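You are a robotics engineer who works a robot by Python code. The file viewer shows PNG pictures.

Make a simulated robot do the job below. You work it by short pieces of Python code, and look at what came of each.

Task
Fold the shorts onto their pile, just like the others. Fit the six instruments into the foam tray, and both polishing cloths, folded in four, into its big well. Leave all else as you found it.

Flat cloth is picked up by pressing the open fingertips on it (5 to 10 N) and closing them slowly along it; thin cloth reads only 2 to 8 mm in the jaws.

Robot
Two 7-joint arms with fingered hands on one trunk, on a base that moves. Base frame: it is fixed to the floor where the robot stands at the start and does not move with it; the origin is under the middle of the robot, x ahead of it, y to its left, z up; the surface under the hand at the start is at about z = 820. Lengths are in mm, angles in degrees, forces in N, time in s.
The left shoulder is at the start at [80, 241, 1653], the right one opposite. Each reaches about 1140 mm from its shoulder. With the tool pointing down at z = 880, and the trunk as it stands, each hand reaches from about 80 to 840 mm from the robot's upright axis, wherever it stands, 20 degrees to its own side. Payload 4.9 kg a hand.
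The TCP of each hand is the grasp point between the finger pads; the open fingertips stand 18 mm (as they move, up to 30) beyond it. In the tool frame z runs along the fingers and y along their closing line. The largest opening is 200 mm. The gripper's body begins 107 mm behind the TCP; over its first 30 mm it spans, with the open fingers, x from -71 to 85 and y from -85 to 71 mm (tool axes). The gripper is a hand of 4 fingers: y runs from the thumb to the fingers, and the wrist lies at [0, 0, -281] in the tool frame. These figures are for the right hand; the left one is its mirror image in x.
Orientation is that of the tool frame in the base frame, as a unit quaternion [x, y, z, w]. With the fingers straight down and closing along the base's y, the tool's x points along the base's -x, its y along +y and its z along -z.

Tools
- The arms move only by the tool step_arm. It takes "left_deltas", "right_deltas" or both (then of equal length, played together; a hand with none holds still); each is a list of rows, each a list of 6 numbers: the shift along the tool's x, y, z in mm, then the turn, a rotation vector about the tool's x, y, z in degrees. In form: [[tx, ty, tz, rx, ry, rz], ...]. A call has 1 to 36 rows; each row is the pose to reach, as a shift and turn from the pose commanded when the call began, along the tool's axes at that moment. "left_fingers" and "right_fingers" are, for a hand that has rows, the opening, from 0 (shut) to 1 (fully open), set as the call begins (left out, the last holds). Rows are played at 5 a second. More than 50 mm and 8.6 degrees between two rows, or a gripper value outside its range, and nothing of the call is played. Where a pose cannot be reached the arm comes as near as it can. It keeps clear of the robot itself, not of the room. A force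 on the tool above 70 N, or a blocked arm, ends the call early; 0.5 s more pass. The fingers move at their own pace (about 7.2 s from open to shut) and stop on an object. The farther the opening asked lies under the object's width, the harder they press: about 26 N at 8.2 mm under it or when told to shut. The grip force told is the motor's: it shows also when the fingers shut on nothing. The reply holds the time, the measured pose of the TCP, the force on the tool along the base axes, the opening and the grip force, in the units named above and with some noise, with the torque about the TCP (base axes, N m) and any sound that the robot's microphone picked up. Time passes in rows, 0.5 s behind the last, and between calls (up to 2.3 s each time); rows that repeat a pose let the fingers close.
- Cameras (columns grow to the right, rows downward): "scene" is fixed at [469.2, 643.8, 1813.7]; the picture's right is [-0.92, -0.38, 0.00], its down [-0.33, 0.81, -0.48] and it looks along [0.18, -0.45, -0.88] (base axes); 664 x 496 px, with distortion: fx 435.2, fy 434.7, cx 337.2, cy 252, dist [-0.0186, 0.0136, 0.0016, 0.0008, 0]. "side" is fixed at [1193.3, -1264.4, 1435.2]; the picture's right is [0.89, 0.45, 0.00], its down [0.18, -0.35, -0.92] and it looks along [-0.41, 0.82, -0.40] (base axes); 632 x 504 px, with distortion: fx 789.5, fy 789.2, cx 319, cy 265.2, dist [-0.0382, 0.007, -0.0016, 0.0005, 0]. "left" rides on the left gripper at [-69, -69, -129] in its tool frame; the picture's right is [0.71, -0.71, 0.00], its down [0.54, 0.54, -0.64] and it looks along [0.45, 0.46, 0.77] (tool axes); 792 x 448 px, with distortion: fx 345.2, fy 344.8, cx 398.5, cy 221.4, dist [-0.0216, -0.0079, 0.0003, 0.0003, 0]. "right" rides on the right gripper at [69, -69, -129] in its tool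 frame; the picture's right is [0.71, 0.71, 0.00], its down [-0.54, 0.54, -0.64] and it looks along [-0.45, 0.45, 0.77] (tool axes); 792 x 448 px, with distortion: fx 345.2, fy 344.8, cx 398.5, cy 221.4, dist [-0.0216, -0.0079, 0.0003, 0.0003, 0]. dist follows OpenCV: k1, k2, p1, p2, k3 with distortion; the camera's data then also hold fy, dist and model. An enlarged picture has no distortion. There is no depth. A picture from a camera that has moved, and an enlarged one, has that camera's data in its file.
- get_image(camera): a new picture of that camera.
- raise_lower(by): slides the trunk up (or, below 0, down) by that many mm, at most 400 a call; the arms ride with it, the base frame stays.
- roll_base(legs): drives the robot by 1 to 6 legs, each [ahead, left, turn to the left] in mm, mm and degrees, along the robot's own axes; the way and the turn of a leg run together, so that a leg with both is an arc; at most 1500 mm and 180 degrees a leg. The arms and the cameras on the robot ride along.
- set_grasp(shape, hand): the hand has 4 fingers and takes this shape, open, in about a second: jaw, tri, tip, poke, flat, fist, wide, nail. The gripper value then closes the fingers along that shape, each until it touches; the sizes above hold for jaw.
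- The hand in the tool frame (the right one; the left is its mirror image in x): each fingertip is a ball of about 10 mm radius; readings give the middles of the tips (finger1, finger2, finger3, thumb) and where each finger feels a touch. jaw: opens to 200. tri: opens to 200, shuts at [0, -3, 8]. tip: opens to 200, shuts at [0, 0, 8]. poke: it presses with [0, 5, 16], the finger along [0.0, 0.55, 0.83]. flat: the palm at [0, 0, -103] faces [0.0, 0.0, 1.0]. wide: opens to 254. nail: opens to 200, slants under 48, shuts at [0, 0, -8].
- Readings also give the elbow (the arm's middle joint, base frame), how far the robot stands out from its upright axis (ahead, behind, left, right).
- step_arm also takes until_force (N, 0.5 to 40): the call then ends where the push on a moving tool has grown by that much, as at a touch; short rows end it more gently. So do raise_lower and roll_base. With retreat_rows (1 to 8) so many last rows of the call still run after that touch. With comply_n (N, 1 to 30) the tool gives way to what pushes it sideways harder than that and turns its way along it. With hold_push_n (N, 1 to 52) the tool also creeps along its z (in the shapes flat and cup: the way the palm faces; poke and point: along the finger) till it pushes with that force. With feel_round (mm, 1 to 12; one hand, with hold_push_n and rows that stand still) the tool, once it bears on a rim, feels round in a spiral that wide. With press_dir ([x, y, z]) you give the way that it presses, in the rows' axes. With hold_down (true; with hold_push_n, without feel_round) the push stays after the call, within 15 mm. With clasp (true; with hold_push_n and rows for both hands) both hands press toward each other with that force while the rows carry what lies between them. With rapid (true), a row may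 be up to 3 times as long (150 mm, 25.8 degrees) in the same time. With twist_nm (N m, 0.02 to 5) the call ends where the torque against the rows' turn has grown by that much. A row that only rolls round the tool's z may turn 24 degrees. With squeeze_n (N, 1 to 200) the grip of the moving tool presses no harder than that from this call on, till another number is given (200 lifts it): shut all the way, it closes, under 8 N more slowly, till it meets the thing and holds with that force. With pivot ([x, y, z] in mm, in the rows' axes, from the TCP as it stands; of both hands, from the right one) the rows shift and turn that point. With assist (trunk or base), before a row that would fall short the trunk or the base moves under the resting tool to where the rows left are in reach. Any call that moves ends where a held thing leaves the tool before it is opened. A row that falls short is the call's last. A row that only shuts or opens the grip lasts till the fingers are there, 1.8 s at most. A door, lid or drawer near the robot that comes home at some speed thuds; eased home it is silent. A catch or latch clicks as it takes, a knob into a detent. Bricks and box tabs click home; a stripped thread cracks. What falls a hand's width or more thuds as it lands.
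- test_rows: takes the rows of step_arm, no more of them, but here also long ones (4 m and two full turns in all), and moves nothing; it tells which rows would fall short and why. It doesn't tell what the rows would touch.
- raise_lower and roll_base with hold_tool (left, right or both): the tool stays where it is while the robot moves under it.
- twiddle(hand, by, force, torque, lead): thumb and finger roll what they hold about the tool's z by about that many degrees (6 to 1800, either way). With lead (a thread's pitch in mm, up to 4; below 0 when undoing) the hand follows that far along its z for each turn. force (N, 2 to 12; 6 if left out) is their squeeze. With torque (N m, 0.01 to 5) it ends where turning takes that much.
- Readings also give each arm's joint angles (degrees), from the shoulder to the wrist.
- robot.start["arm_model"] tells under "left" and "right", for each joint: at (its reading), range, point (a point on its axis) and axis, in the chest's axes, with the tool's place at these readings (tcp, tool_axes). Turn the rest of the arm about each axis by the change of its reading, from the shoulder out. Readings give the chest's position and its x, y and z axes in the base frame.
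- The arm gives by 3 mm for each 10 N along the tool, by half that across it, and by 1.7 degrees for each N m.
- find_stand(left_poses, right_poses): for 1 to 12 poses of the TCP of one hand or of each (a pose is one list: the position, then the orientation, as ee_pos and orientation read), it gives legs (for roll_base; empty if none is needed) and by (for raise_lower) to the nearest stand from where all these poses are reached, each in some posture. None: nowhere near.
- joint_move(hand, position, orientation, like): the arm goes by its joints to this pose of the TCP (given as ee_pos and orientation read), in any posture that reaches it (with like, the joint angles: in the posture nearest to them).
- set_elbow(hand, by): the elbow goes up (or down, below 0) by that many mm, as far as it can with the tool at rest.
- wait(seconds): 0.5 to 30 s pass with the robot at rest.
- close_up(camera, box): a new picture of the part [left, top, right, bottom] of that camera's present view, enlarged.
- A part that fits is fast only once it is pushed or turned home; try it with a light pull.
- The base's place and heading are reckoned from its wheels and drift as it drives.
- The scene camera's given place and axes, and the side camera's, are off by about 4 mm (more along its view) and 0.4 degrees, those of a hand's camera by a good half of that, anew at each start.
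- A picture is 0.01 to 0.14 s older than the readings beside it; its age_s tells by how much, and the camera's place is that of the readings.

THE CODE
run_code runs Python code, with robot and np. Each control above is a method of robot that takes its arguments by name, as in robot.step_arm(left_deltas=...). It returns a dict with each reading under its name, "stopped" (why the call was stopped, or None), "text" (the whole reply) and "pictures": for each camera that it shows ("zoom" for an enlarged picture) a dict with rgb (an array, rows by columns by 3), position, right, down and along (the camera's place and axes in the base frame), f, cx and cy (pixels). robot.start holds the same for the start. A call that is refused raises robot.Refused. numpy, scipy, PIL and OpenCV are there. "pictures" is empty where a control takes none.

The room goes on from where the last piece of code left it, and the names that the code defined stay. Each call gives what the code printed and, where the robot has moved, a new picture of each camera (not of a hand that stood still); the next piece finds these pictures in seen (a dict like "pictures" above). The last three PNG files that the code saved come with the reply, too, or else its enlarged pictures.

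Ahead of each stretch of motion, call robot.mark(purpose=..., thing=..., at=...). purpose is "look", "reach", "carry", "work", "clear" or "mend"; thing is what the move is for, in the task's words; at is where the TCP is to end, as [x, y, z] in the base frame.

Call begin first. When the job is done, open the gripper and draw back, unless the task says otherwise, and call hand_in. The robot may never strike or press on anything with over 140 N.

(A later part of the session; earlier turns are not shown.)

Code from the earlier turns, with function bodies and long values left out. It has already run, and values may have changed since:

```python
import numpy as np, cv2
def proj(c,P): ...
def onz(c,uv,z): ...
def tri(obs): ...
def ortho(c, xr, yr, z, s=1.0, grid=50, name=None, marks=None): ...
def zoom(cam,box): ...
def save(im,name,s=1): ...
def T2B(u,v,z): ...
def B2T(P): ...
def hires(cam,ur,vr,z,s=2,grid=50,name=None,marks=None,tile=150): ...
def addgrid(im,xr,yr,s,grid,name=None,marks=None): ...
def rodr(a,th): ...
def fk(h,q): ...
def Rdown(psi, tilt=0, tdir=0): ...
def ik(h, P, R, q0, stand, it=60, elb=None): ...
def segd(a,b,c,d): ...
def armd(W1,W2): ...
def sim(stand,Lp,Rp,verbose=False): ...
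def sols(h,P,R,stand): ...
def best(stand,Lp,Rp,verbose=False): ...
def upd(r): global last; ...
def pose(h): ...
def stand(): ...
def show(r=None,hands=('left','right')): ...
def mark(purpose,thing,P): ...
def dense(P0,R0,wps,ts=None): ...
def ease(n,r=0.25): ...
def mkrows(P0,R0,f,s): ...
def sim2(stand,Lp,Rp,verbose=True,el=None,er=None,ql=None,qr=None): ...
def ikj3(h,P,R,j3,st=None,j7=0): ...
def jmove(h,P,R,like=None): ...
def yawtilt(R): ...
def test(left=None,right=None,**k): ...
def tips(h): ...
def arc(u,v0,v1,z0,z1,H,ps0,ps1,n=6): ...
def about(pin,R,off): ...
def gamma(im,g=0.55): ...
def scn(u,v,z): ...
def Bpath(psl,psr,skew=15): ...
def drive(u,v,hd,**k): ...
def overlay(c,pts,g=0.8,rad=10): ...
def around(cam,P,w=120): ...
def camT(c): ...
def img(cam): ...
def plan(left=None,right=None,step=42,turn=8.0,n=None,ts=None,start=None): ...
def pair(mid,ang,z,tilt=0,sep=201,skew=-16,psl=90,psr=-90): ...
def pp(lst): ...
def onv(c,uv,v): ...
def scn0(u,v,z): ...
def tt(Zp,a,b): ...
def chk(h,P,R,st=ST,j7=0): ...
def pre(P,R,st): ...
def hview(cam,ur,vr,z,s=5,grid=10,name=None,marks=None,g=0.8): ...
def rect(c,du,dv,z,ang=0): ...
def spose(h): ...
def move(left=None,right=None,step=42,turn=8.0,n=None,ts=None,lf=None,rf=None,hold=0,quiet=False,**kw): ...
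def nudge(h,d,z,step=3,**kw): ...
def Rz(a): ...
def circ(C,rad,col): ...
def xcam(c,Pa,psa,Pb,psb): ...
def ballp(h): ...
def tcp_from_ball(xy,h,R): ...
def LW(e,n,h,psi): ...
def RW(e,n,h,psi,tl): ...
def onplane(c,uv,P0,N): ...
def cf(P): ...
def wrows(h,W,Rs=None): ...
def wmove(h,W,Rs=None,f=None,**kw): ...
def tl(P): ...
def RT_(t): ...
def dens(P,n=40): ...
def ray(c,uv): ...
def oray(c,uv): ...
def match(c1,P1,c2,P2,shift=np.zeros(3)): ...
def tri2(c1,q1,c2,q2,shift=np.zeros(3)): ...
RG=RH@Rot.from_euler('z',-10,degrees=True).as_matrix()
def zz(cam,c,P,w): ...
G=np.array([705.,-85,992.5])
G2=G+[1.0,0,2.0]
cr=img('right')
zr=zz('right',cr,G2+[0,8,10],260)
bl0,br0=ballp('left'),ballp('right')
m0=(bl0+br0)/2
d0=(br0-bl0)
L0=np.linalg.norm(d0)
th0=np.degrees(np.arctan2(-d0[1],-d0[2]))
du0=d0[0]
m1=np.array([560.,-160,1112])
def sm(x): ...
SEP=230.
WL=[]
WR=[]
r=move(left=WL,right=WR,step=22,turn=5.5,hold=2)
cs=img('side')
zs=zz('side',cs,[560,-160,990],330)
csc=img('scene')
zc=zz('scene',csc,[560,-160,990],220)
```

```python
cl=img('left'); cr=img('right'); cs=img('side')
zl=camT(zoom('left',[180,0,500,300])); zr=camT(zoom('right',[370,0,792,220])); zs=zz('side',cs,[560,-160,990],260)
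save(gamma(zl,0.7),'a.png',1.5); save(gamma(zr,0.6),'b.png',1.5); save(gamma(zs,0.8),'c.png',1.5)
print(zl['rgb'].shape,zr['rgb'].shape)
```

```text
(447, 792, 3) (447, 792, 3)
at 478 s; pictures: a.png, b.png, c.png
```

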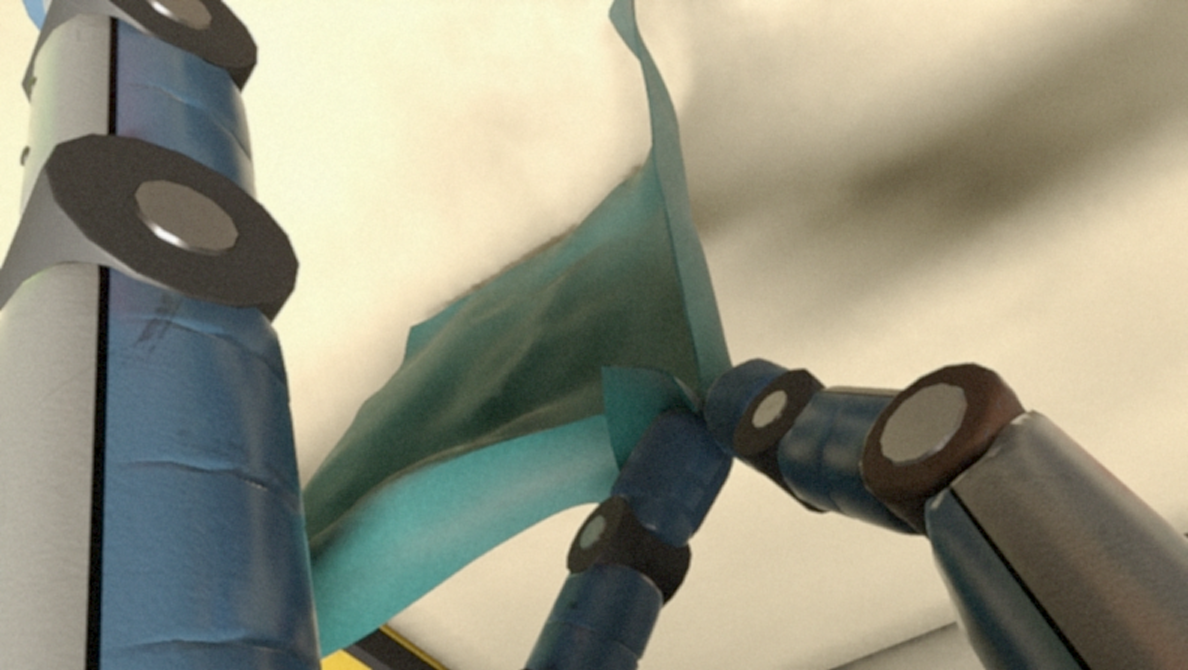

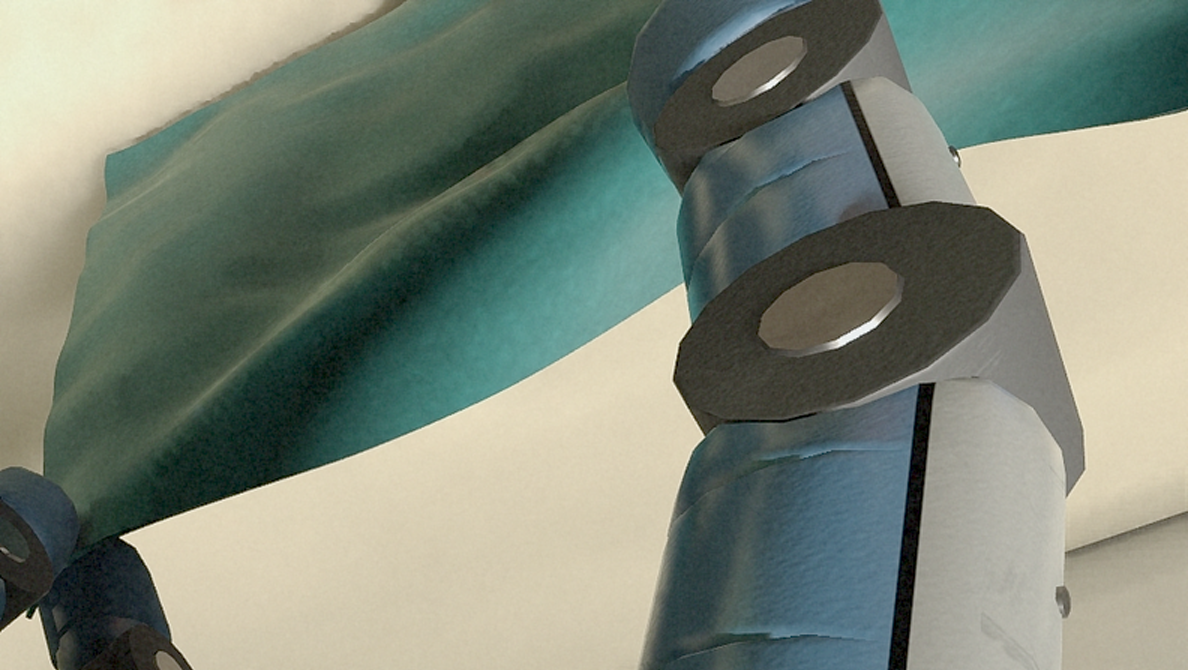

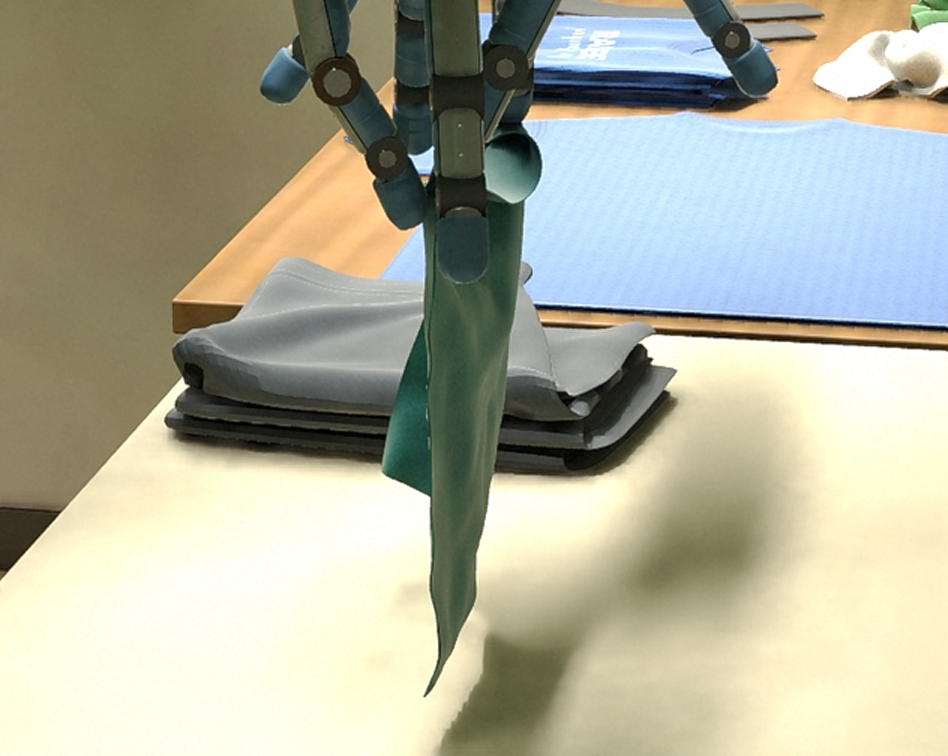

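```python
D_,e=tri([(zl,np.array([410,326])/1.5),(zr,np.array([107,155])/1.5),(zs,np.array([425,697])/1.5)]); print('D',D_.round(1),e)
print('D hands',tri([(zl,np.array([410,326])/1.5),(zr,np.array([107,155])/1.5)]))
for q in [(610,12),(625,-10),(650,155)]:
    print(q,tri2(zs,np.array([383,475])/1.5,zl,np.array(q)/1.5),[onz(zl,np.array(q)/1.5,z).round(0) for z in (860,880,900)])
print('corner A',[onz(zl,np.array([603,367])/1.5,z).round(0) for z in (1080,1090,1100,1110)])
print('side B',[onv(zs,np.array([383,475])/1.5,v).round(0) for v in (-80,-60,-40,-20)])
print(ballp('left'),ballp('right'))
print('top edge R cam',[[onz(zr,np.array(q)/1.5,z).round(0) for z in (1090,1100,1110)] for q in [(400,435),(680,285),(1180,110)]])
print('top edge L cam',[[onz(zl,np.array(q)/1.5,z).round(0) for z in (1090,1100,1110)] for q in [(600,500),(500,540),(380,625)]])
```

```text
D [ 550.2 -255.8  851.7] [2.3, 0.6, 2.8]
D hands (array([ 548.82365302, -256.11100899,  851.51704756]), [0.9, 0.9])
(610, 12) (array([487.4, -55.1, 896. ]), np.float64(3.2)) [array([489., -61., 860.]), array([488., -58., 880.]), array([487., -54., 900.])]
(625, -10) (array([484.9, -46.1, 892.7]), np.float64(3.8)) [array([486., -51., 860.]), array([485., -48., 880.]), array([485., -45., 900.])]
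(650, 155) (array([536.8, -70.3, 910.5]), np.float64(42.3)) [array([546., -82., 860.]), array([542., -77., 880.]), array([539., -73., 900.])]
corner A [array([ 541.,  -72., 1080.]), array([ 537.,  -68., 1090.]), array([ 533.,  -63., 1100.]), array([ 530.,  -58., 1110.])]
side B [array([496., -80., 905.]), array([492., -60., 898.]), array([488., -40., 891.]), array([483., -20., 883.])]
[ 558.54673057  -44.86730311 1112.00007996] [ 559.49737042 -276.29196306 1113.10007993]
top edge R cam [[array([ 576., -213., 1090.]), array([ 569., -214., 1100.]), array([ 563., -215., 1110.])], [array([ 571., -162., 1090.]), array([ 565., -167., 1100.]), array([ 559., -171., 1110.])], [array([ 580.,  -91., 1090.]), array([ 574., -100., 1100.]), array([ 567., -109., 1110.])]]
top edge L cam [[array([ 570.,  -94., 1090.]), array([ 564.,  -88., 1100.]), array([ 558.,  -82., 1110.])], [array([ 566., -128., 1090.]), array([ 560., -120., 1100.]), array([ 555., -111., 1110.])], [array([ 573., -187., 1090.]), array([ 567., -175., 1100.]), array([ 561., -163., 1110.])]]
at 478 s; pictures: none, as the robot has not moved
```

```python
PL=np.array([566.,-42,1090]); PR=np.array([566.,-277,1113])
mark('work','teal polishing cloth',PL)
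r=move(left=[(PL,Rdown(-243))],right=[(PR,Rdown(-74))],step=10,turn=6.5,hold=3)
cl=img('left'); cr=img('right'); cs=img('side')
zs=zz('side',cs,[560,-160,990],260); save(gamma(zs,0.8),'c.png',1.5)
```

```text
stopped: None | t 481.2
left [ 565.1  -41.8 1089.6] (117.0, 0.2) w 0.0 g 16.7 F [-1.7 -1.2 -0.9] q [  48   86 -116  135   68  -75  -57] elb [ 560.  352. 1498.]
right [ 565.9 -278.5 1114.3] (-74.0, 0.3) w 0.0 g 17.7 F [-0.4  1.7 -0.4] q [  44   66 -101  131   65  -97   67] elb [ 476. -685. 1360.]
stand [ 112.5 -160.2   -4.3 1545.2]
  > left joints allow a turn about the tool's z of: [130.0, -250.0]
  > right joints allow a turn about the tool's z of: [110.0, -250.0]
at 481 s; pictures: scene, right, left, side, c.png
```

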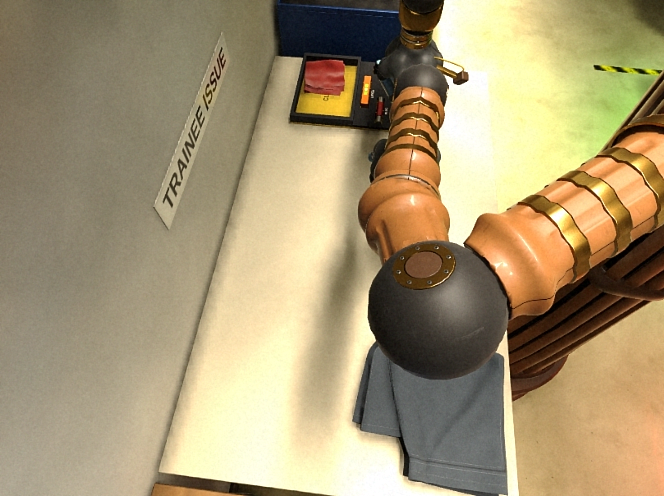

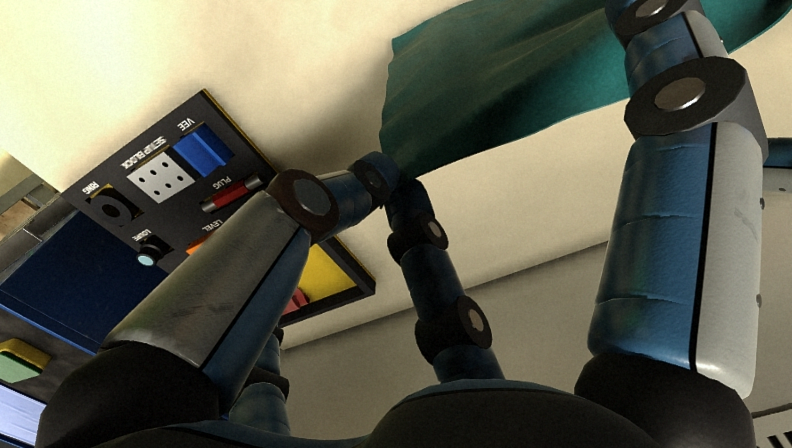

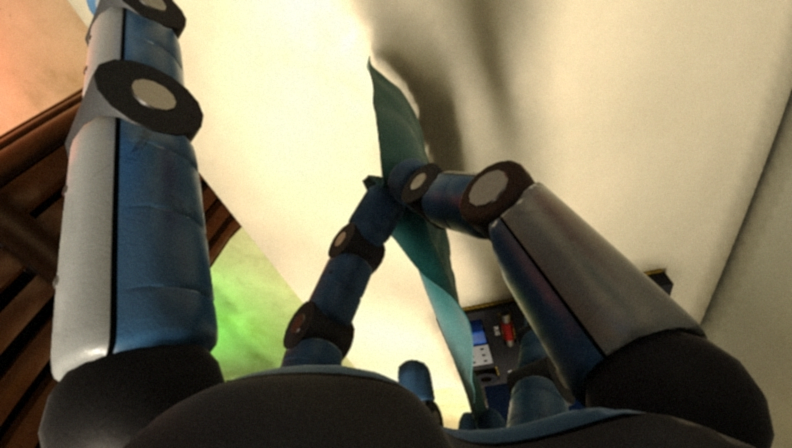

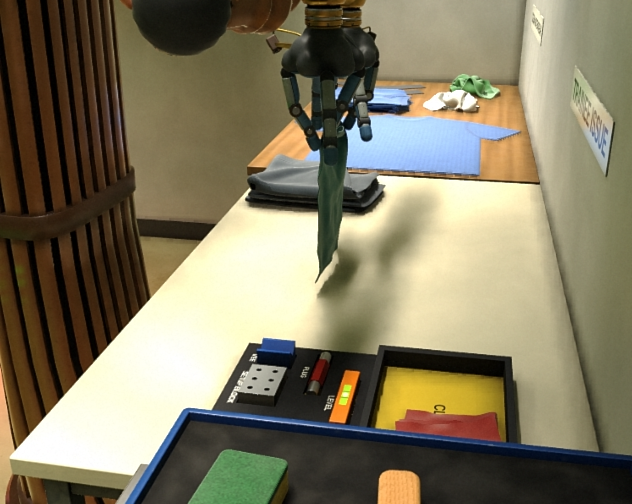

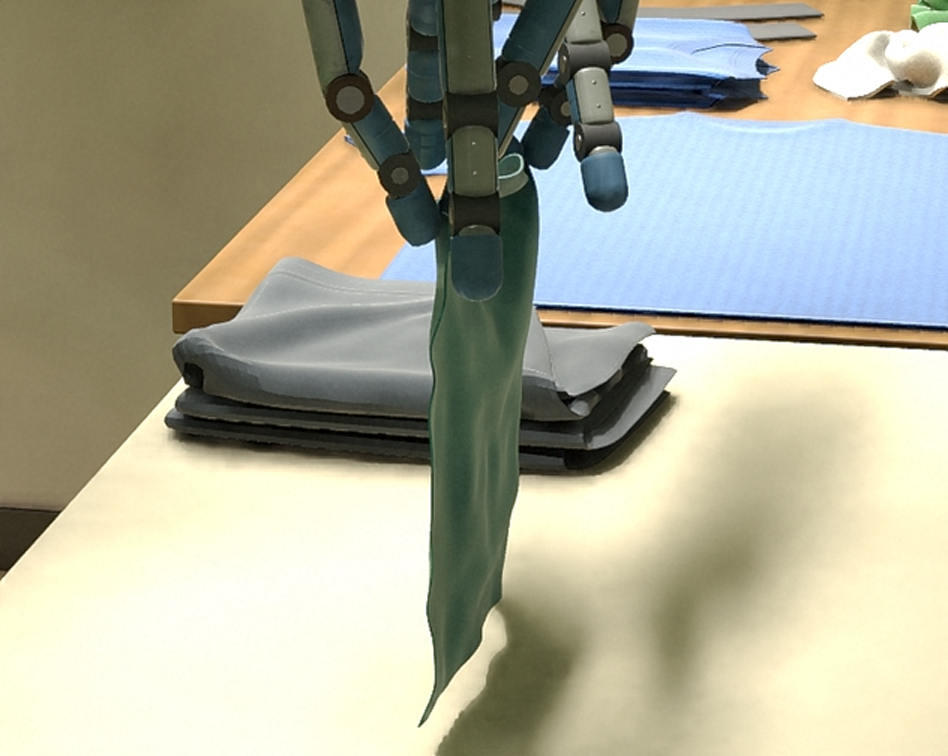

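```python
print('D',tri([(cr,(392.5,39)),(zs,np.array([419,727])/1.5)]))
zl=camT(zoom('left',[320,30,500,230])); save(gamma(zl,0.7),'a.png',1.5)
print('B',[onz(cl,np.array([370.,58]),z).round(0) for z in (835,845,855,865)])
for z in (835,845,855,865): print(z,(proj(zs,onz(cl,np.array([370.,58]),z)+[3.5,0,0])*1.5).round())
print(ballp('left'),ballp('right'))
```

```text
D (array([ 552.71652022, -277.03773514,  845.00111156]), [1.3, 1.3])
B [array([535., -34., 835.]), array([537., -31., 845.]), array([538., -29., 855.]), array([540., -27., 865.])]
835 [473. 568.]
845 [477. 551.]
855 [480. 533.]
865 [483. 516.]
[ 565.07337815  -41.75166648 1081.600032  ] [ 565.85513257 -278.42711185 1106.30007993]
at 481 s; pictures: a.png
```

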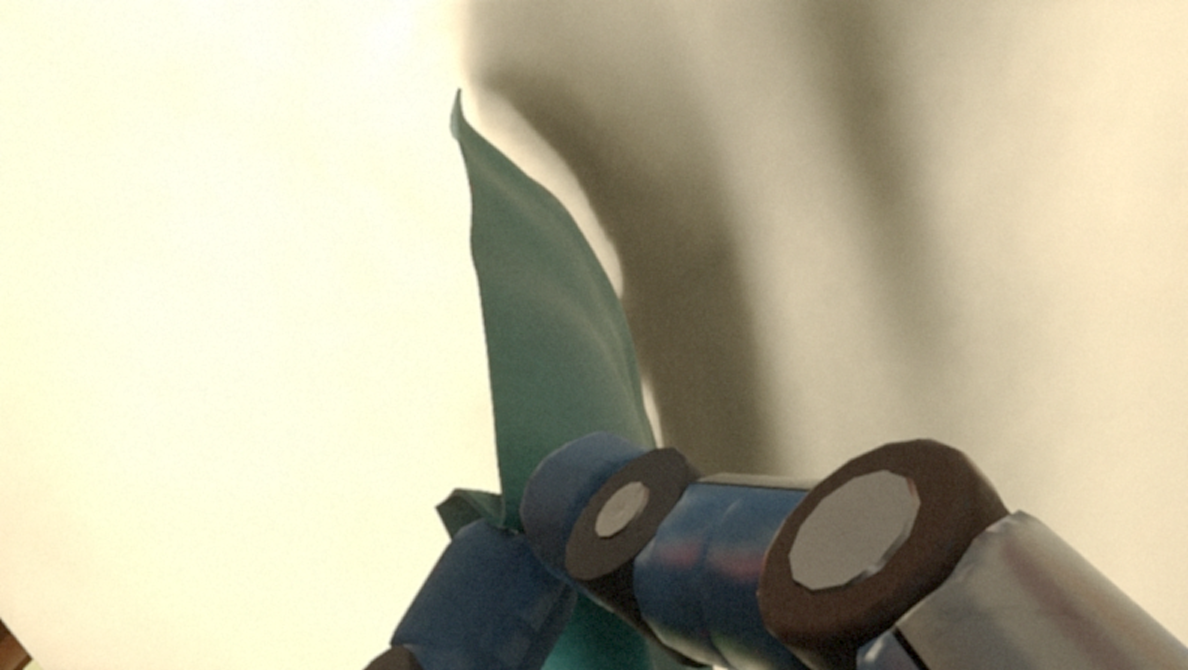

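```python
WL=[(PL+[14,0,-18],Rdown(-245)),(PL+[90,0,-84],Rdown(-247)),(PL+[166,0,-162],Rdown(-248))]
WR=[(PR+[14,0,-18],Rdown(-74)),(PR+[90,0,-84],Rdown(-74)),(PR+[166,0,-162],Rdown(-74))]
mark('work','teal polishing cloth',WR[-1][0])
r=move(left=WL,right=WR,step=14,hold=2)
cl=img('left'); cr=img('right'); cs=img('side')
zs=zz('side',cs,[640,-160,860],230); save(gamma(zs,0.8),'a.png',1.5)
hires('scene',(500,800),(-340,20),822,s=3,grid=20,name='b.png');
```

```text
stopped: None | t 485.7
left [730.5 -41.8 927.7] (112.2, 0.3) w 0.0 g 16.0 F [-1.4 -1.   1.1] q [  39   76 -121   99   69  -63  -85] elb [ 583.  288. 1416.]
right [ 731.  -278.   951.5] (-74.0, 0.3) w 0.0 g 17.9 F [0.5 0.9 1.5] q [  34   61 -103   94   59  -81   45] elb [ 500. -618. 1319.]
stand [ 112.5 -160.2   -4.3 1545.6]
  > left joints allow a turn about the tool's z of: [90.0, -300.0]
  > right joints allow a turn about the tool's z of: [160.0, -220.0]
at 486 s; pictures: scene, right, left, side, a.png, b.png
```

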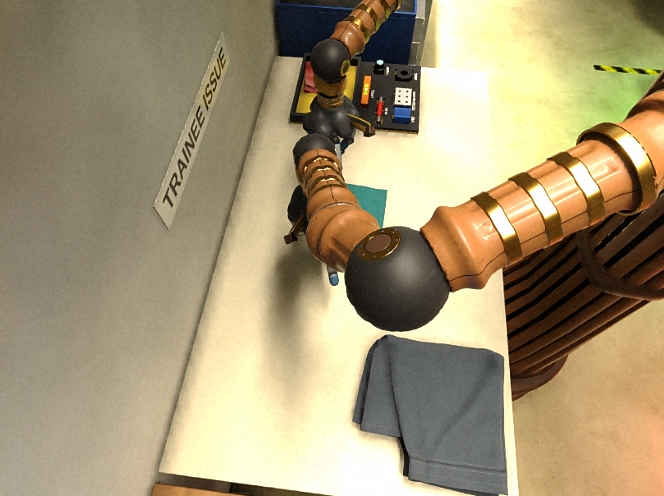

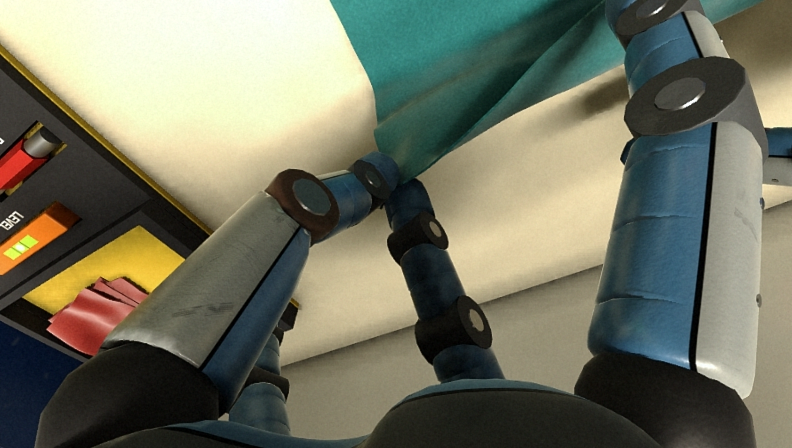

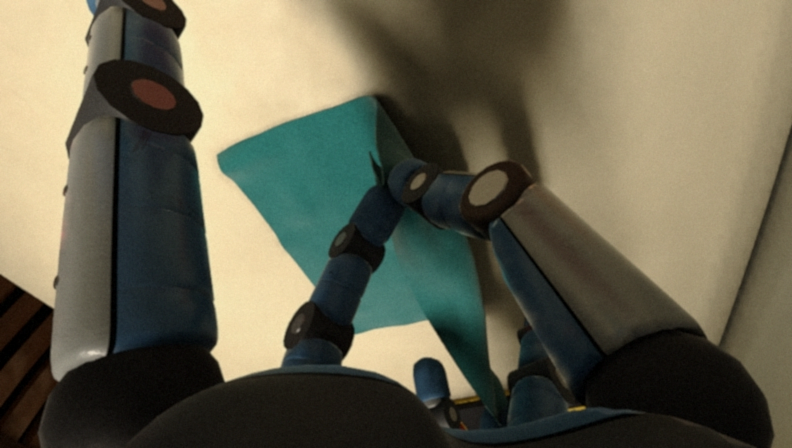

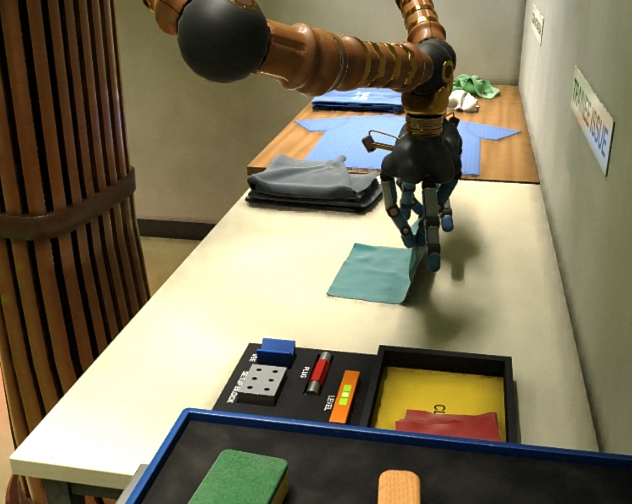

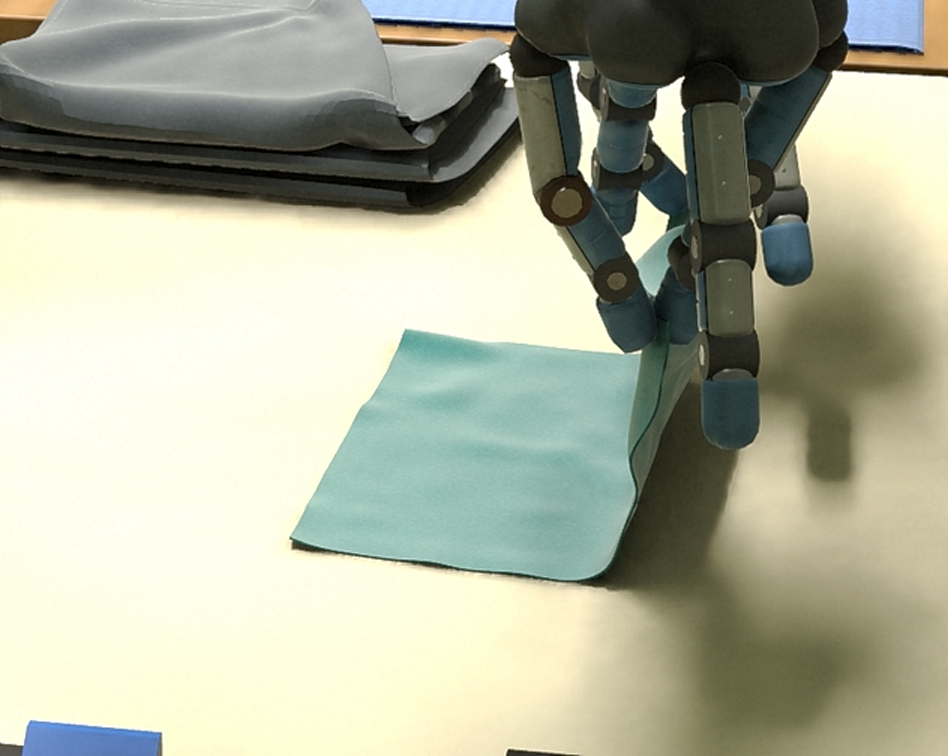

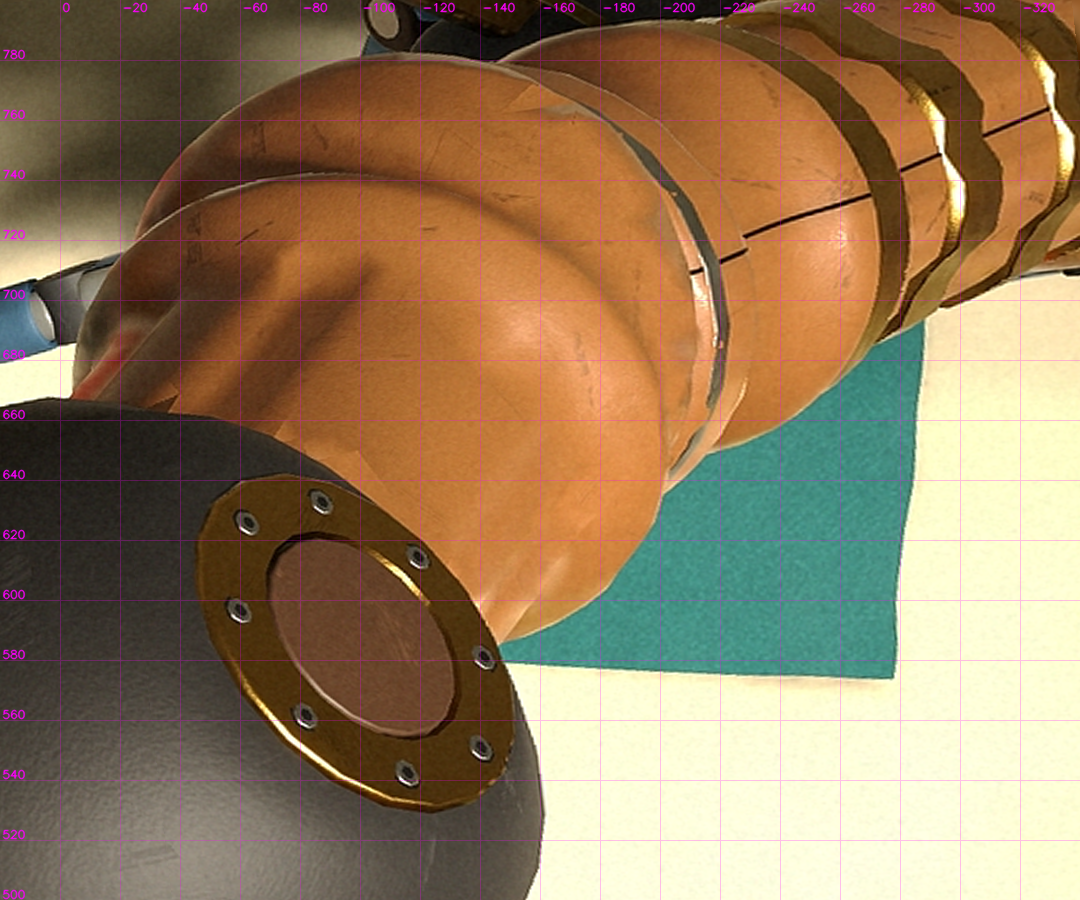

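```python
zl=camT(zoom('left',[190,70,450,220])); save(gamma(zl,0.7),'a.png',1.5)
print('B',tri([(cl,(218,155)),(zs,np.array([405,330])/1.5)]),onz(cl,np.array([218.,155]),825).round(1))
print('D side',[onz(zs,np.array([290,538.])/1.5,z).round(1) for z in (823,826,829)])
print('left edge',[onz(cl,np.array(q,float),823).round(0) for q in [(260,135),(320,111),(360,98)]])
print('right edge Lcam',[onz(cl,np.array(q,float),823).round(0) for q in [(358,333),(428,320)]])
print('right edge Rcam',[onz(cr,np.array(q,float),823).round(0) for q in [(331,3),(352,45),(370,85)]])
print('hem Lcam',[onz(cl,np.array(q,float),823).round(0) for q in [(235,182),(280,240),(315,283)]])
hview('left',(540,760),(-320,0),823,s=3,grid=20,name='b.png');
print(ballp('left'),ballp('right'))
```

```text
B (array([589.14520205, -17.4898709 , 824.68189836]), [0.5, 0.5]) [590.  -17.4 825. ]
D side [array([ 573.9, -269.1,  823. ]), array([ 575. , -275.4,  826. ]), array([ 576.1, -281.6,  829. ])]
left edge [array([629., -17., 823.]), array([679., -18., 823.]), array([709., -21., 823.])]
right edge Lcam [array([ 577., -278.,  823.]), array([ 665., -284.,  823.])]
right edge Rcam [array([ 654., -285.,  823.]), array([ 681., -287.,  823.]), array([ 711., -291.,  823.])]
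hem Lcam [array([584., -43., 823.]), array([ 580., -111.,  823.]), array([ 578., -177.,  823.])]
[730.44950434 -41.73495584 919.70014386] [ 730.99055592 -277.92515847  943.50007993]
at 486 s; pictures: a.png, b.png
```

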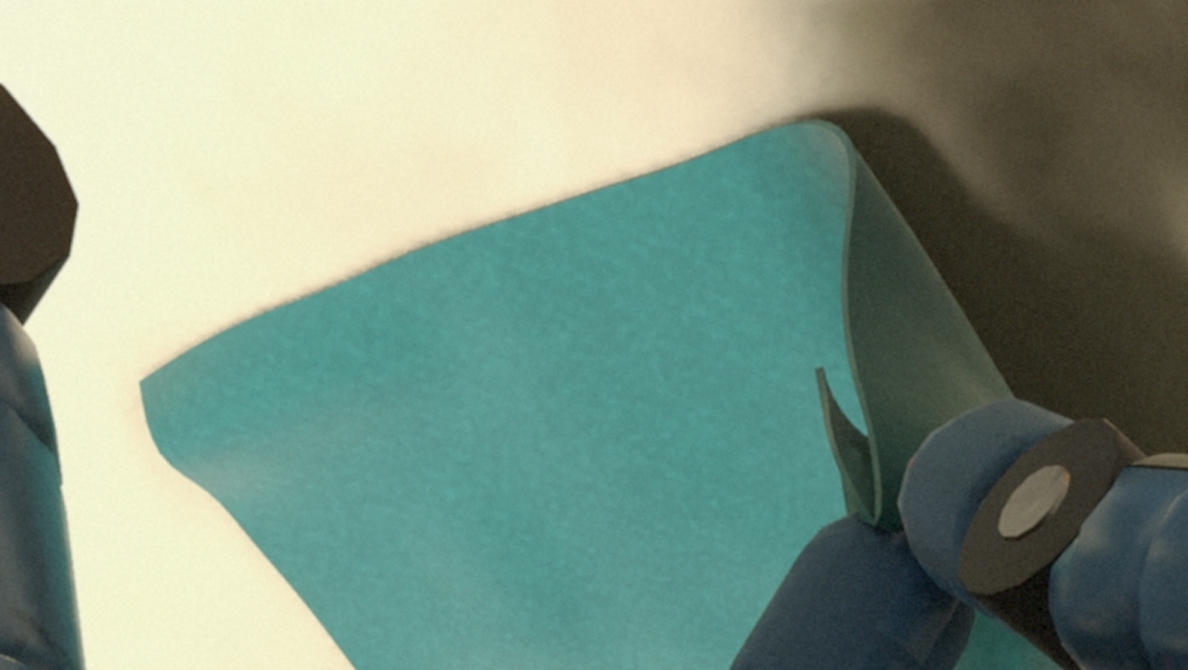

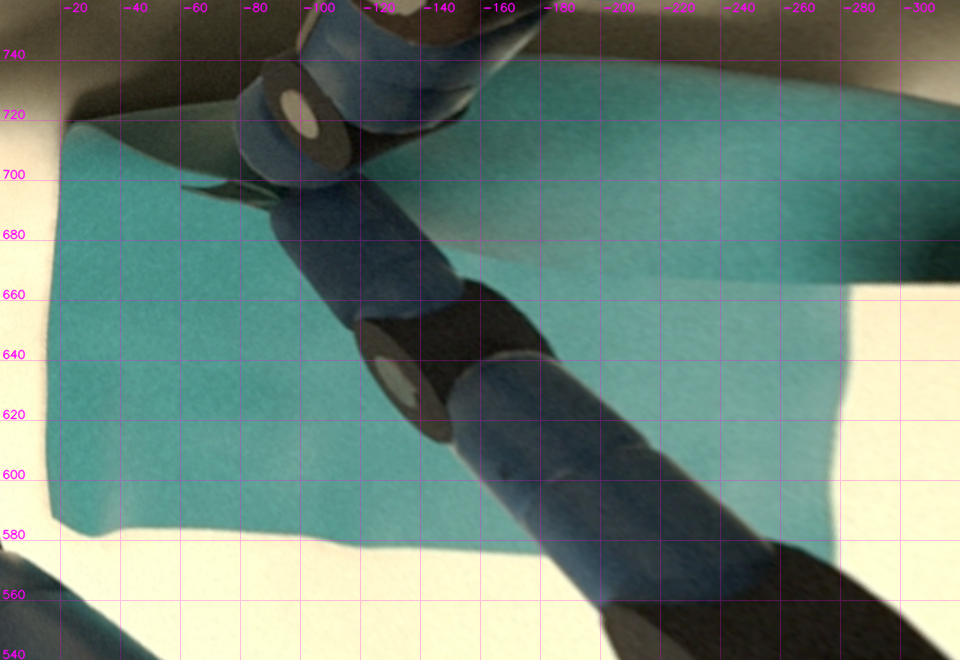

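```python
Bc=np.array([588.,-17]); Dc=np.array([574.,-277]); a=np.radians(-3.3); ee=np.array([np.cos(a),np.sin(a)]); nn=np.array([-np.sin(a),np.cos(a)])
for h,c in (('left',Bc),('right',Dc)): d=ballp(h)[:2]-c; print(h,(d@ee).round(1),(d@nn).round(1),ballp(h)[2]-821)
WL=[LW(115,14,87,-250),LW(84,12,67,-253),LW(60,11,43,-256),LW(50,11,26,-258)]
WR=[RW(122,10,109,-75,4),RW(82,11,88,-76,10),RW(45,12,55,-77,16),RW(26,12,27,-77,20)]
for a_,b_ in zip(WL,WR): print(a_[0].round(),b_[0].round(),np.linalg.norm(a_[0]+a_[1][:,2]*8-b_[0]-b_[1][:,2]*8).round())
t=robot.test_rows
t=test(left=WL,right=WR,step=11)
```

```text
left 143.6 -16.5 98.70014385930585
right 156.8 8.1 122.50007993165866
[702. -38. 916.] [ 696. -274.  938.] 238.0
[671. -34. 896.] [ 655. -271.  917.] 238.0
[647. -31. 872.] [ 617. -268.  884.] 238.0
[637. -31. 855.] [ 598. -267.  856.] 238.0
19 rows; every row is in reach
at 486 s; pictures: scene, side
```

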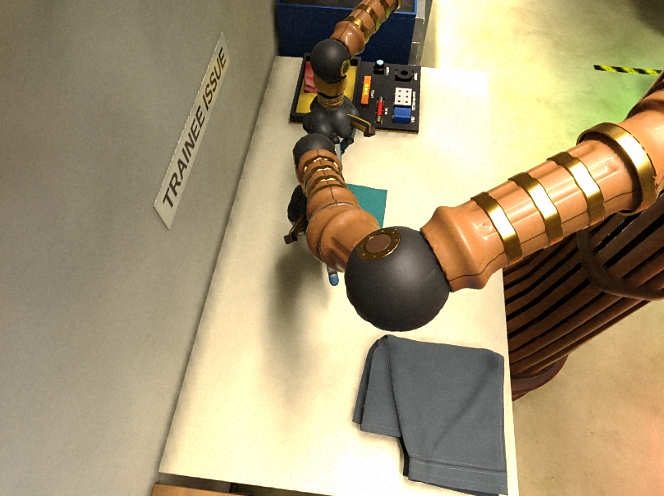

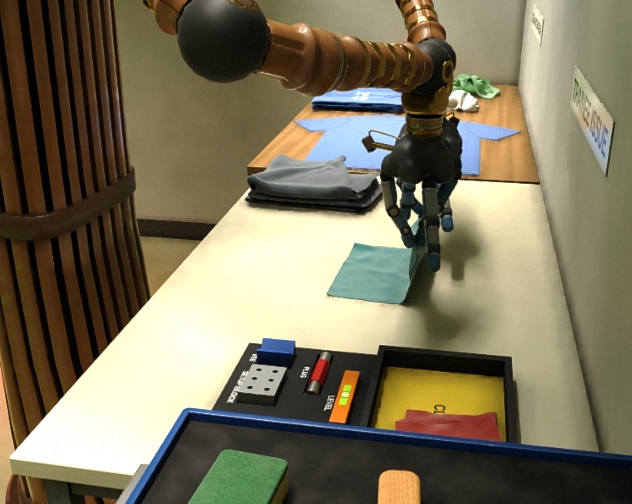

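```python
WL[-2]=LW(66,11,46,-256); WL[-1]=LW(57,11,29,-258); WR[-2]=RW(47,12,56,-77,16); WR[-1]=RW(31,12,31,-77,20)
mark('work','teal polishing cloth',WR[-1][0])
r=move(left=WL,right=WR,step=11,hold=2)
cl=img('left'); cr=img('right'); cs=img('side')
zs=zz('side',cs,[640,-160,840],200); save(gamma(zs,0.8),'a.png',1.5)
hview('left',(540,760),(-320,0),826,s=3,grid=20,name='b.png');
hview('right',(540,760),(-320,0),826,s=3,grid=20,name='c.png');
```

```text
stopped: None | t 490.5
left [643.1 -31.  858. ] (102.2, 0.1) w 0.0 g 15.8 F [-0.9 -2.4 -1. ] q [  42   72 -131  104   58  -58  -85] elb [ 560.  300. 1378.]
right [ 602.8 -267.8  861.2] (-77.0, 19.6) w 0.0 g 18.7 F [ 1.6 -0.1  1. ] q [  52   51 -128  113   20  -70   68] elb [ 382. -668. 1244.]
stand [ 112.5 -160.2   -4.3 1544.9]
  > left joints allow a turn about the tool's z of: [100.0, -320.0]
  > right joints allow a turn about the tool's z of: [150.0, -280.0]
at 491 s; pictures: scene, right, left, side, a.png, b.png, c.png
```

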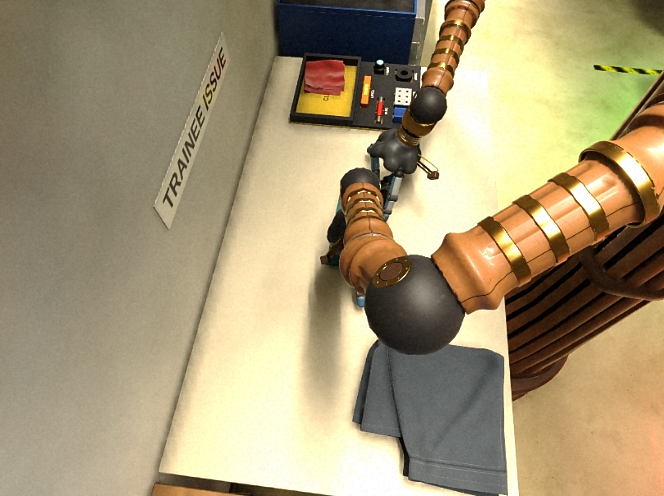

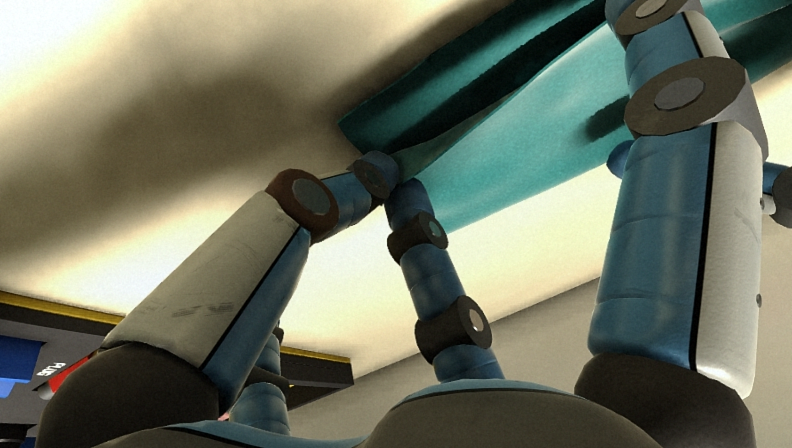

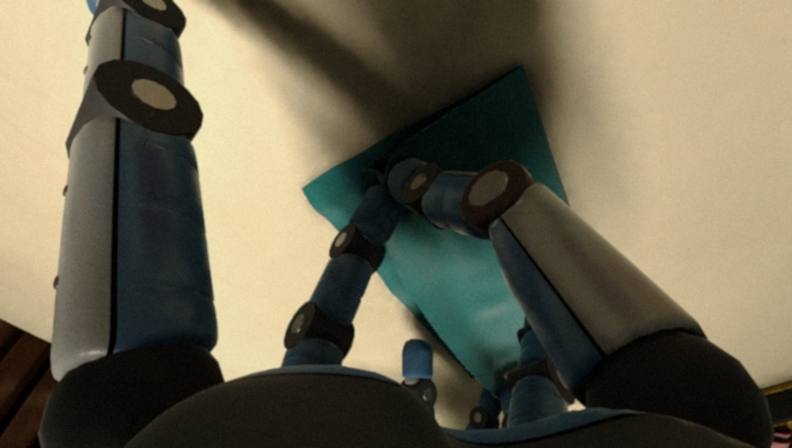

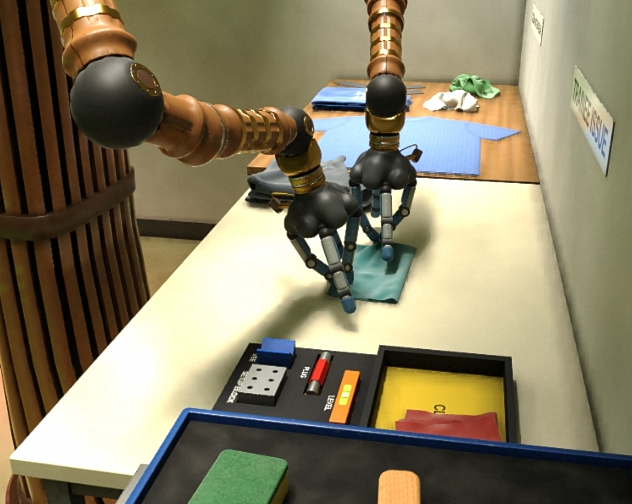

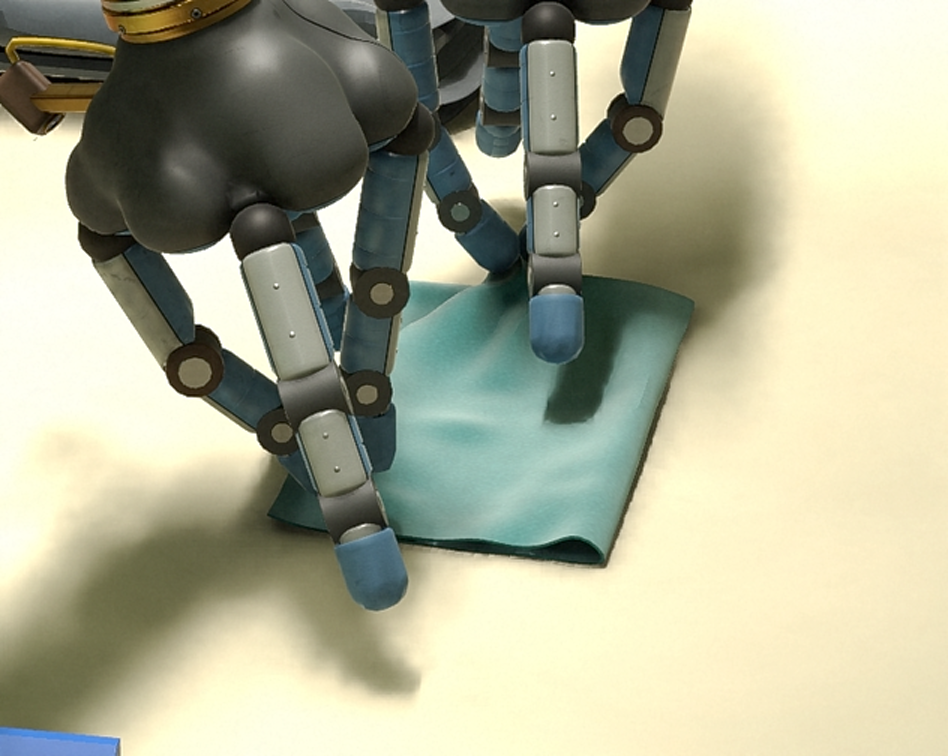

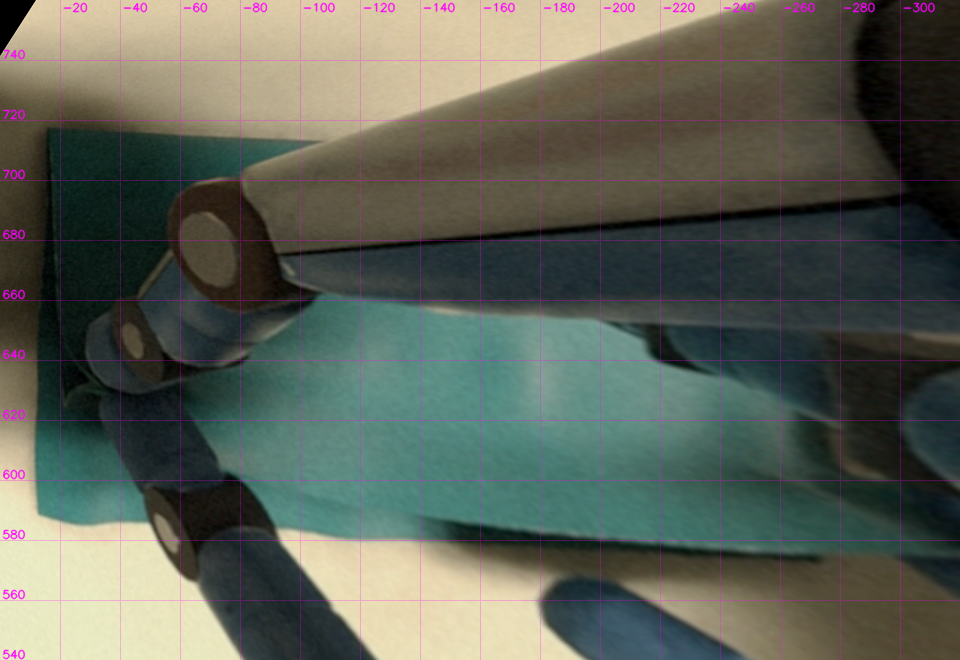

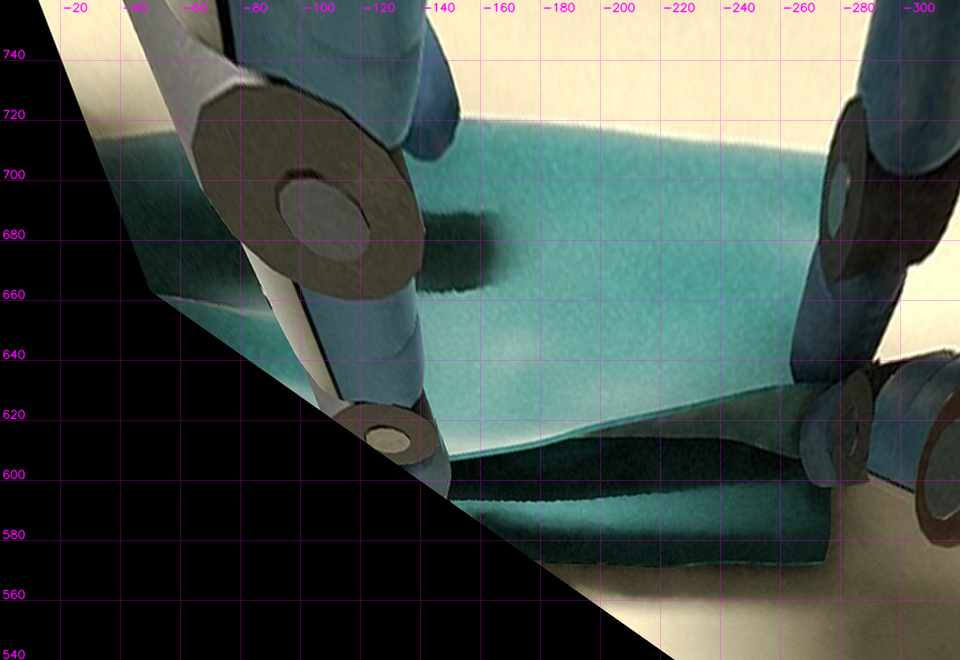

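```python
print('fold right end',[onz(zs,np.array(q)/1.5,z).round(1) for q,z in (((607,565),822),((605,553),828))])
print('fold left end',[onz(zs,np.array(q)/1.5,z).round(1) for q,z in (((695,302),824),)],onz(cl,np.array([523.,66]),824).round(1))
print('D',onz(zs,np.array([268,516.])/1.5,825).round(1),onz(cr,np.array([337.,122]),825).round(1),'B',onz(cl,np.array([303.,188]),825).round(1))
zl=camT(zoom('left',[280,50,560,260])); save(gamma(zl,0.5),'a.png',1.5)
zr=camT(zoom('right',[310,40,590,240])); save(gamma(zr,0.55),'b.png',1.5)
z2=zz('side',cs,[640,-270,835],106); save(gamma(z2,0.7),'c.png',1.5)
```

```text
fold right end [array([ 706.5, -287.1,  822. ]), array([ 705.7, -289.3,  828. ])]
fold left end [array([720.1, -22.5, 824. ])] [717.6 -17.5 824. ]
D [ 575.1 -274.5  825. ] [ 573.4 -274.6  825. ] B [589.  -13.3 825. ]
at 491 s; pictures: a.png, b.png, c.png
```

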